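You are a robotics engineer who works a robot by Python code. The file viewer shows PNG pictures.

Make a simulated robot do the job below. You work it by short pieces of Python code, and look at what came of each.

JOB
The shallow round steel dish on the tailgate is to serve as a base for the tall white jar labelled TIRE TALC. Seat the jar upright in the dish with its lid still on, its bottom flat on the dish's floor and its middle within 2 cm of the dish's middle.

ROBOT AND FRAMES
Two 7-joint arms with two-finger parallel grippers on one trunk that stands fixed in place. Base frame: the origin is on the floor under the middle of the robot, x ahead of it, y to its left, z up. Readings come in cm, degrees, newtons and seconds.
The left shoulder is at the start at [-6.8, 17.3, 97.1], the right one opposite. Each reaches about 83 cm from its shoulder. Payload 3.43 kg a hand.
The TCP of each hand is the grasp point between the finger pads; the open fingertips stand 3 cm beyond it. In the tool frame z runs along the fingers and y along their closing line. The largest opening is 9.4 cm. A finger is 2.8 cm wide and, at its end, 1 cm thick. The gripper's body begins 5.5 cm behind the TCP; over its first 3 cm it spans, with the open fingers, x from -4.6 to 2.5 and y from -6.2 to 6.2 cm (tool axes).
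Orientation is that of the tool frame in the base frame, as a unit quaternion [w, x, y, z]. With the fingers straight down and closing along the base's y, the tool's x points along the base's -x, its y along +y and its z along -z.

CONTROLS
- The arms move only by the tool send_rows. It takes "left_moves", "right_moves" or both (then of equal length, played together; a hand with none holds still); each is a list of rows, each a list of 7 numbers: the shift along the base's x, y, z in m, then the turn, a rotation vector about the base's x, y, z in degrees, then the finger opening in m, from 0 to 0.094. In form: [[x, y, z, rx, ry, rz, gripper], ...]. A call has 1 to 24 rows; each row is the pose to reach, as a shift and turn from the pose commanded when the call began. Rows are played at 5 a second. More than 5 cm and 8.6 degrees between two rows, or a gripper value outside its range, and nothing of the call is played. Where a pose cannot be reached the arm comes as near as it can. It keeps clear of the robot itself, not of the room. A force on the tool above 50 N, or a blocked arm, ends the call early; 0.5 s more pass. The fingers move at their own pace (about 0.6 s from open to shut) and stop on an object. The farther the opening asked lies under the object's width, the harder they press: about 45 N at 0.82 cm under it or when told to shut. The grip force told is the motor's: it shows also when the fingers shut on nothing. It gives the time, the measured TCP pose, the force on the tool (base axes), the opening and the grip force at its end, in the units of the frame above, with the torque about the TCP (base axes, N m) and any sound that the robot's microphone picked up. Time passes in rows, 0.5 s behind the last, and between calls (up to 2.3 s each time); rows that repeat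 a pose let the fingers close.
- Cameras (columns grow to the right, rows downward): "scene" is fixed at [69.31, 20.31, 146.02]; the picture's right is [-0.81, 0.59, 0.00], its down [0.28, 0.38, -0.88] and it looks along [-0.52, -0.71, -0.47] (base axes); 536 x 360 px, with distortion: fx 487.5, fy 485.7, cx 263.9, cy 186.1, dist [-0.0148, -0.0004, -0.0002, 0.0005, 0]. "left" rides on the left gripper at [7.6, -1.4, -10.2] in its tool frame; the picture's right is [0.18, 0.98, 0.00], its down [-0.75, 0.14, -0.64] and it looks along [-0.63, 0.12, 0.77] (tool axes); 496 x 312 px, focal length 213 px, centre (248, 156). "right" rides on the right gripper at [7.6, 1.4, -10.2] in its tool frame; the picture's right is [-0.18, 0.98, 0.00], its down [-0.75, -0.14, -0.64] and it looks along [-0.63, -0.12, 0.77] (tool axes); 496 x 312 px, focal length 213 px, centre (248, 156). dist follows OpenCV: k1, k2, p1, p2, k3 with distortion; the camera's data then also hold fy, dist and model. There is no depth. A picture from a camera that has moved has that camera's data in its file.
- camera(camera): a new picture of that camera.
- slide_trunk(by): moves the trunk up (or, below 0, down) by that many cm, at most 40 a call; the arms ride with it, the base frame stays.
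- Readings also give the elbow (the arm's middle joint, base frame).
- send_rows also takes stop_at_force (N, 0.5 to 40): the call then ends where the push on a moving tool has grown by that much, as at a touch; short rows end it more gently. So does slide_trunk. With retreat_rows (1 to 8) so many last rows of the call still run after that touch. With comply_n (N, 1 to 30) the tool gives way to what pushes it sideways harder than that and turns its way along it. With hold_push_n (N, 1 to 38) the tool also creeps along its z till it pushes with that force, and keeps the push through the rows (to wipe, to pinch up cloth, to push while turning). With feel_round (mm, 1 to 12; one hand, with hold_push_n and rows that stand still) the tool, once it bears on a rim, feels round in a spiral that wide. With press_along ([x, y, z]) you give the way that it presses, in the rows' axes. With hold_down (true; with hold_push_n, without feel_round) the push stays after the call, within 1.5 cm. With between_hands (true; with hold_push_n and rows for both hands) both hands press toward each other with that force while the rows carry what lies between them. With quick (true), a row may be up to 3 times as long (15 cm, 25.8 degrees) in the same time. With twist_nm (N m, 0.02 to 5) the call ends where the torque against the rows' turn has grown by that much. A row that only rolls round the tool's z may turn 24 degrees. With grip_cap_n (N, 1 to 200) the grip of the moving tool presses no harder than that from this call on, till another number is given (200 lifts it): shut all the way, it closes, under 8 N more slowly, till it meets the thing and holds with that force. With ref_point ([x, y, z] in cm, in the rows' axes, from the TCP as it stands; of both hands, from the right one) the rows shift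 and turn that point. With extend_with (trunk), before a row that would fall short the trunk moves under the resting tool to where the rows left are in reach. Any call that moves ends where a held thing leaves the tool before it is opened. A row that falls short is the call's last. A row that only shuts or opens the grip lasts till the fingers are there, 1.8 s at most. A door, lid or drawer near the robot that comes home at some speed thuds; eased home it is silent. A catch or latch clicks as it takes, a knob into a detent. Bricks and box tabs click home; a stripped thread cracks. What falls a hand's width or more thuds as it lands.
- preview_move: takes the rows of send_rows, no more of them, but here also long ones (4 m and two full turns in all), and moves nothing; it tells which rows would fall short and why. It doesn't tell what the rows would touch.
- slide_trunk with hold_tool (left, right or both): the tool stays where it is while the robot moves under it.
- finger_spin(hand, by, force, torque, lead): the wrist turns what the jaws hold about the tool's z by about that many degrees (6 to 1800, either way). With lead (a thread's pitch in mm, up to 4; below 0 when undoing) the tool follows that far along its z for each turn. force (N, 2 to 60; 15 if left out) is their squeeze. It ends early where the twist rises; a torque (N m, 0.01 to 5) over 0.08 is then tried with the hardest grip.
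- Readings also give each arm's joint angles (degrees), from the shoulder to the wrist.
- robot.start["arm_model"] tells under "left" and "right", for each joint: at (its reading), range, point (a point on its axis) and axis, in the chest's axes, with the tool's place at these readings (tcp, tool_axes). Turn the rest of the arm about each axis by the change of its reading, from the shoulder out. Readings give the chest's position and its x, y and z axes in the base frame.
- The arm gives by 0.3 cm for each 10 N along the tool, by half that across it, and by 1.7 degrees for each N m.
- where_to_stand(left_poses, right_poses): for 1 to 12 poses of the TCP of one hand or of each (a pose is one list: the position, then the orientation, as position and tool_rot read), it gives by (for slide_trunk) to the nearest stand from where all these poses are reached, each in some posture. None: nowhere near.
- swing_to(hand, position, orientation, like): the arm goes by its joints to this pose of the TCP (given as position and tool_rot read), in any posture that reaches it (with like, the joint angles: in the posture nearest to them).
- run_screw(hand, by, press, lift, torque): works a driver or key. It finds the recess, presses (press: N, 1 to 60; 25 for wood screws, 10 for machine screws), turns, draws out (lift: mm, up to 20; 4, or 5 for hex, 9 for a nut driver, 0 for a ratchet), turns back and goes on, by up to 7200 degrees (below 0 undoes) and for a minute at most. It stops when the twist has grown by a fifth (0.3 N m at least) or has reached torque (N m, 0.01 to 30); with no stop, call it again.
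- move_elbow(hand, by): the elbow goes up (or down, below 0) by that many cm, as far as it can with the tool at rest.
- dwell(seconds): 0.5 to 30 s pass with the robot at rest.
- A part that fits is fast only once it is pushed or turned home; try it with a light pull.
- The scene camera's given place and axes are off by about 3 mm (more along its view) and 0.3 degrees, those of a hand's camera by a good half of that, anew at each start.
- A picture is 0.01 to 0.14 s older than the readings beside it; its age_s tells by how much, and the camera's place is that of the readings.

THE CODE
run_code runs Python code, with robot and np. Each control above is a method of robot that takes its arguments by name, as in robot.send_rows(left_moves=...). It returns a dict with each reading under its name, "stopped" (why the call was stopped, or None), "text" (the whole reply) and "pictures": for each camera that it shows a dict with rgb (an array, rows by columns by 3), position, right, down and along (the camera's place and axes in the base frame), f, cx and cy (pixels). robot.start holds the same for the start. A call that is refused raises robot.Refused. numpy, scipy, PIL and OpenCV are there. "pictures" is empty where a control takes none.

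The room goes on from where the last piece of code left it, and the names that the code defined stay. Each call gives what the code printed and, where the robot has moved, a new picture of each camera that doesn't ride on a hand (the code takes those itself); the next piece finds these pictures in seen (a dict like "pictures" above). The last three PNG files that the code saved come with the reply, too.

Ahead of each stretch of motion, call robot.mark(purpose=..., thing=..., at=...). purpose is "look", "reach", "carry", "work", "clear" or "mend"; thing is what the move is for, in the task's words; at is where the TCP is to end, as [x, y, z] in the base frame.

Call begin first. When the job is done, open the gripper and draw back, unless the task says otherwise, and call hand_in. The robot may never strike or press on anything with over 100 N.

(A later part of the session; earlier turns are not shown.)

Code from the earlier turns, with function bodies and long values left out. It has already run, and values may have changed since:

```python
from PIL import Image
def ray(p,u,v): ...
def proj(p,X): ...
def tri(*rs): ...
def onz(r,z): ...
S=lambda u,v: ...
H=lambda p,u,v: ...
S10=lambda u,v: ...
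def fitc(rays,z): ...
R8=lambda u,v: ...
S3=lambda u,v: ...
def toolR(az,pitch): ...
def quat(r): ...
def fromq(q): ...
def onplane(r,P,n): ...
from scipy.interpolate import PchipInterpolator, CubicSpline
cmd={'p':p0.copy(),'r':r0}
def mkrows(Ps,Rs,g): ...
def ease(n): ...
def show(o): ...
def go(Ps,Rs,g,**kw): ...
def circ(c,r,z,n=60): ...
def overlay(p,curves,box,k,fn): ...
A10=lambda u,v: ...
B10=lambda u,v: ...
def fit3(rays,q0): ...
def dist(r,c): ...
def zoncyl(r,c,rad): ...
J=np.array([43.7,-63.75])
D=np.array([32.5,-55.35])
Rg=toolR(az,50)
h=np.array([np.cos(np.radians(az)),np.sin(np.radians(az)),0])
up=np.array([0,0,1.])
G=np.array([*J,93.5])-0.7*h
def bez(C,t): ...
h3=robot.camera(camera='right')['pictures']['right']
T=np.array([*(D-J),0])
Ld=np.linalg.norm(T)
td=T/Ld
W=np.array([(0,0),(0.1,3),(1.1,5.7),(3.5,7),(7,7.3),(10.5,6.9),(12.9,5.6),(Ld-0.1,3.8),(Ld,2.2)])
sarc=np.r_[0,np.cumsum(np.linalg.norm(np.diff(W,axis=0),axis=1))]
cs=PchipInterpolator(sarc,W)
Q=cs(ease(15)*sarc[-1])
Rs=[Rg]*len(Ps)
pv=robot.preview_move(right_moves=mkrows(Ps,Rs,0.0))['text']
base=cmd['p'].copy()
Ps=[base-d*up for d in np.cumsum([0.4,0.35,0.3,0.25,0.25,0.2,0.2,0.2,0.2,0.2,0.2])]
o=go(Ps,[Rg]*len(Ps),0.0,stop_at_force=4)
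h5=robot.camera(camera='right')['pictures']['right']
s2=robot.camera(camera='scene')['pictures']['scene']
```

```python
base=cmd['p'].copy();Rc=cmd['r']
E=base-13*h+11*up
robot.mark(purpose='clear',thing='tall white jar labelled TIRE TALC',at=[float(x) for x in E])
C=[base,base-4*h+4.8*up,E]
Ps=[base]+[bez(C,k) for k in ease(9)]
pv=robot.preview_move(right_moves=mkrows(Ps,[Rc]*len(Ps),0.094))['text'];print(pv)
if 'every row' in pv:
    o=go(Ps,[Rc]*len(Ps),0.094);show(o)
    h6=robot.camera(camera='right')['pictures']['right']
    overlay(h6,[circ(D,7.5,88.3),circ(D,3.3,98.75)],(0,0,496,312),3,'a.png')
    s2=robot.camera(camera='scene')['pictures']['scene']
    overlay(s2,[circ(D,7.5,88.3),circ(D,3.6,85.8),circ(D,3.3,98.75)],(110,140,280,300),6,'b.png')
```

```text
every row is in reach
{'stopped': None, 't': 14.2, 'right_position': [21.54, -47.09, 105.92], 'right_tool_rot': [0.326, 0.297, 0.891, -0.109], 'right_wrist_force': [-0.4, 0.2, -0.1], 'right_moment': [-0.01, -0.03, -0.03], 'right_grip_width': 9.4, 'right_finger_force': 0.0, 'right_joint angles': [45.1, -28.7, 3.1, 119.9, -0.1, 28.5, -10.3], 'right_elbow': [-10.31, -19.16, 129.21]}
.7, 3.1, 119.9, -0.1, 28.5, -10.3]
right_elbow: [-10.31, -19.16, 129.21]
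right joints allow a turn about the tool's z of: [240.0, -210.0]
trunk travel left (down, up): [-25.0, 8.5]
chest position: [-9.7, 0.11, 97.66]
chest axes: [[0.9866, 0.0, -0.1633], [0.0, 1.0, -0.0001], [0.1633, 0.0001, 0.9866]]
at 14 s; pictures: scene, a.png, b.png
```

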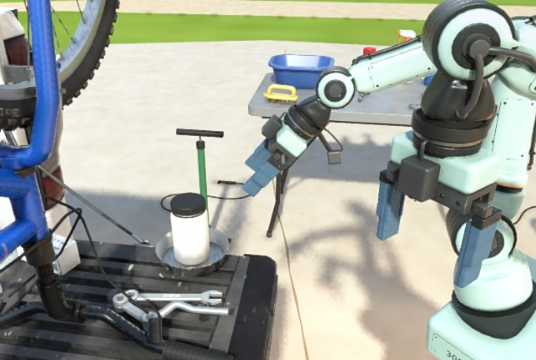

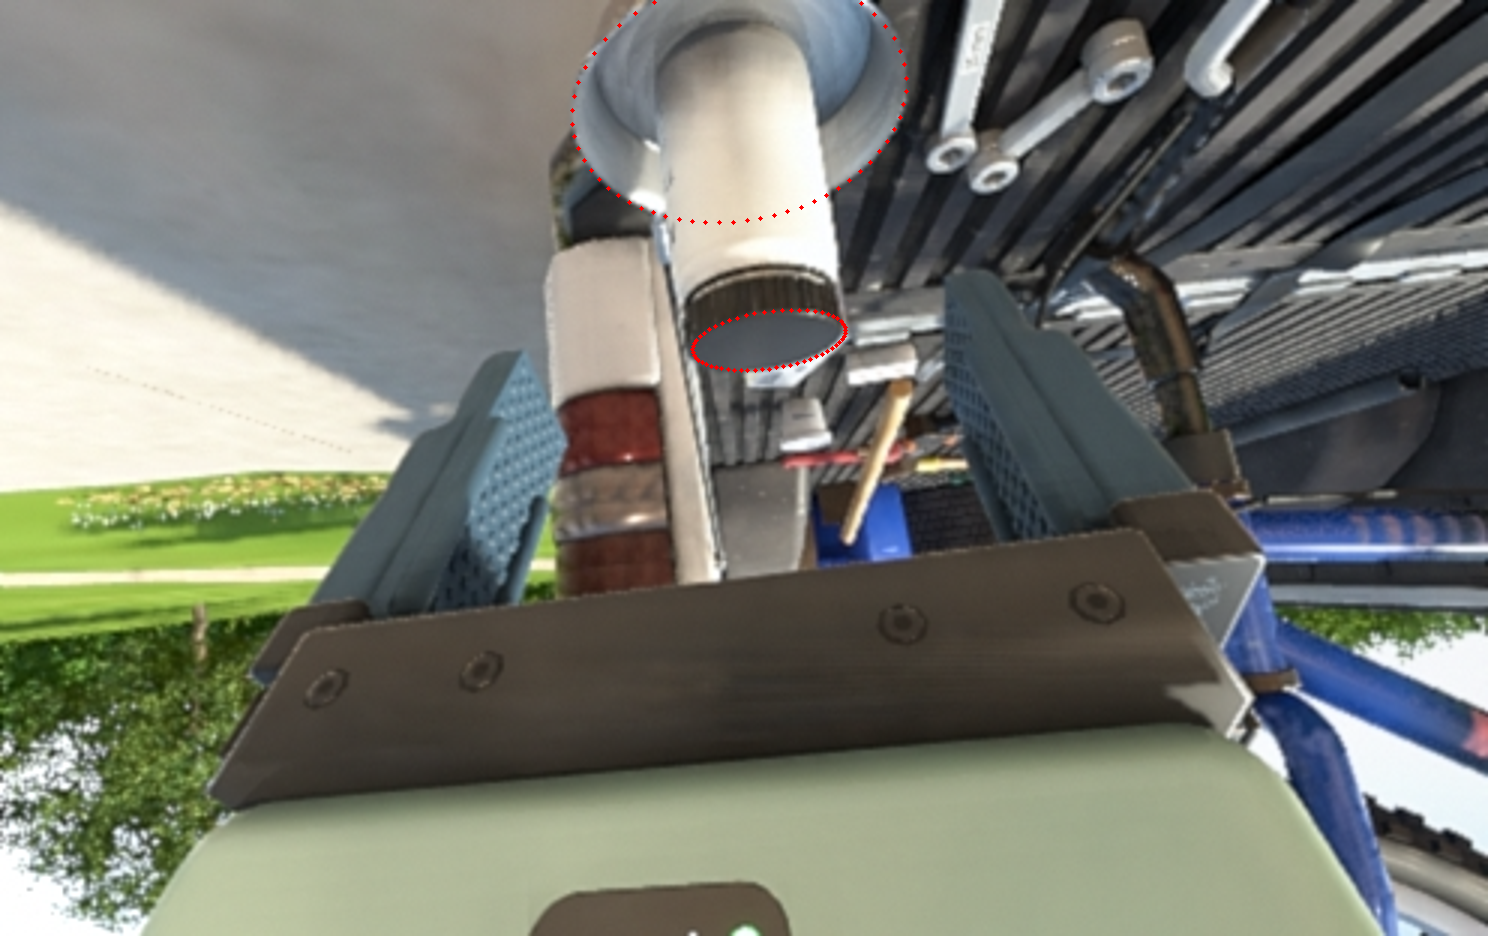

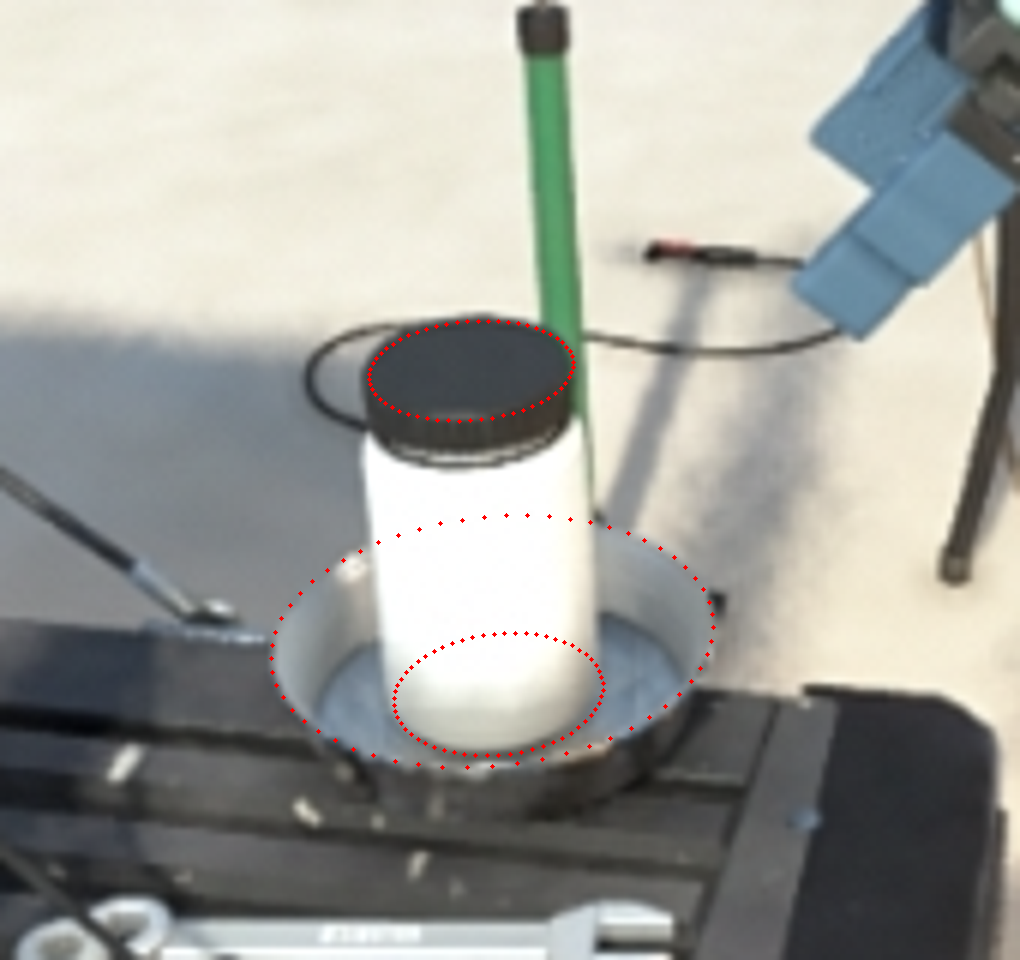

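Request:
hand_in()

```text
Handed in.
```

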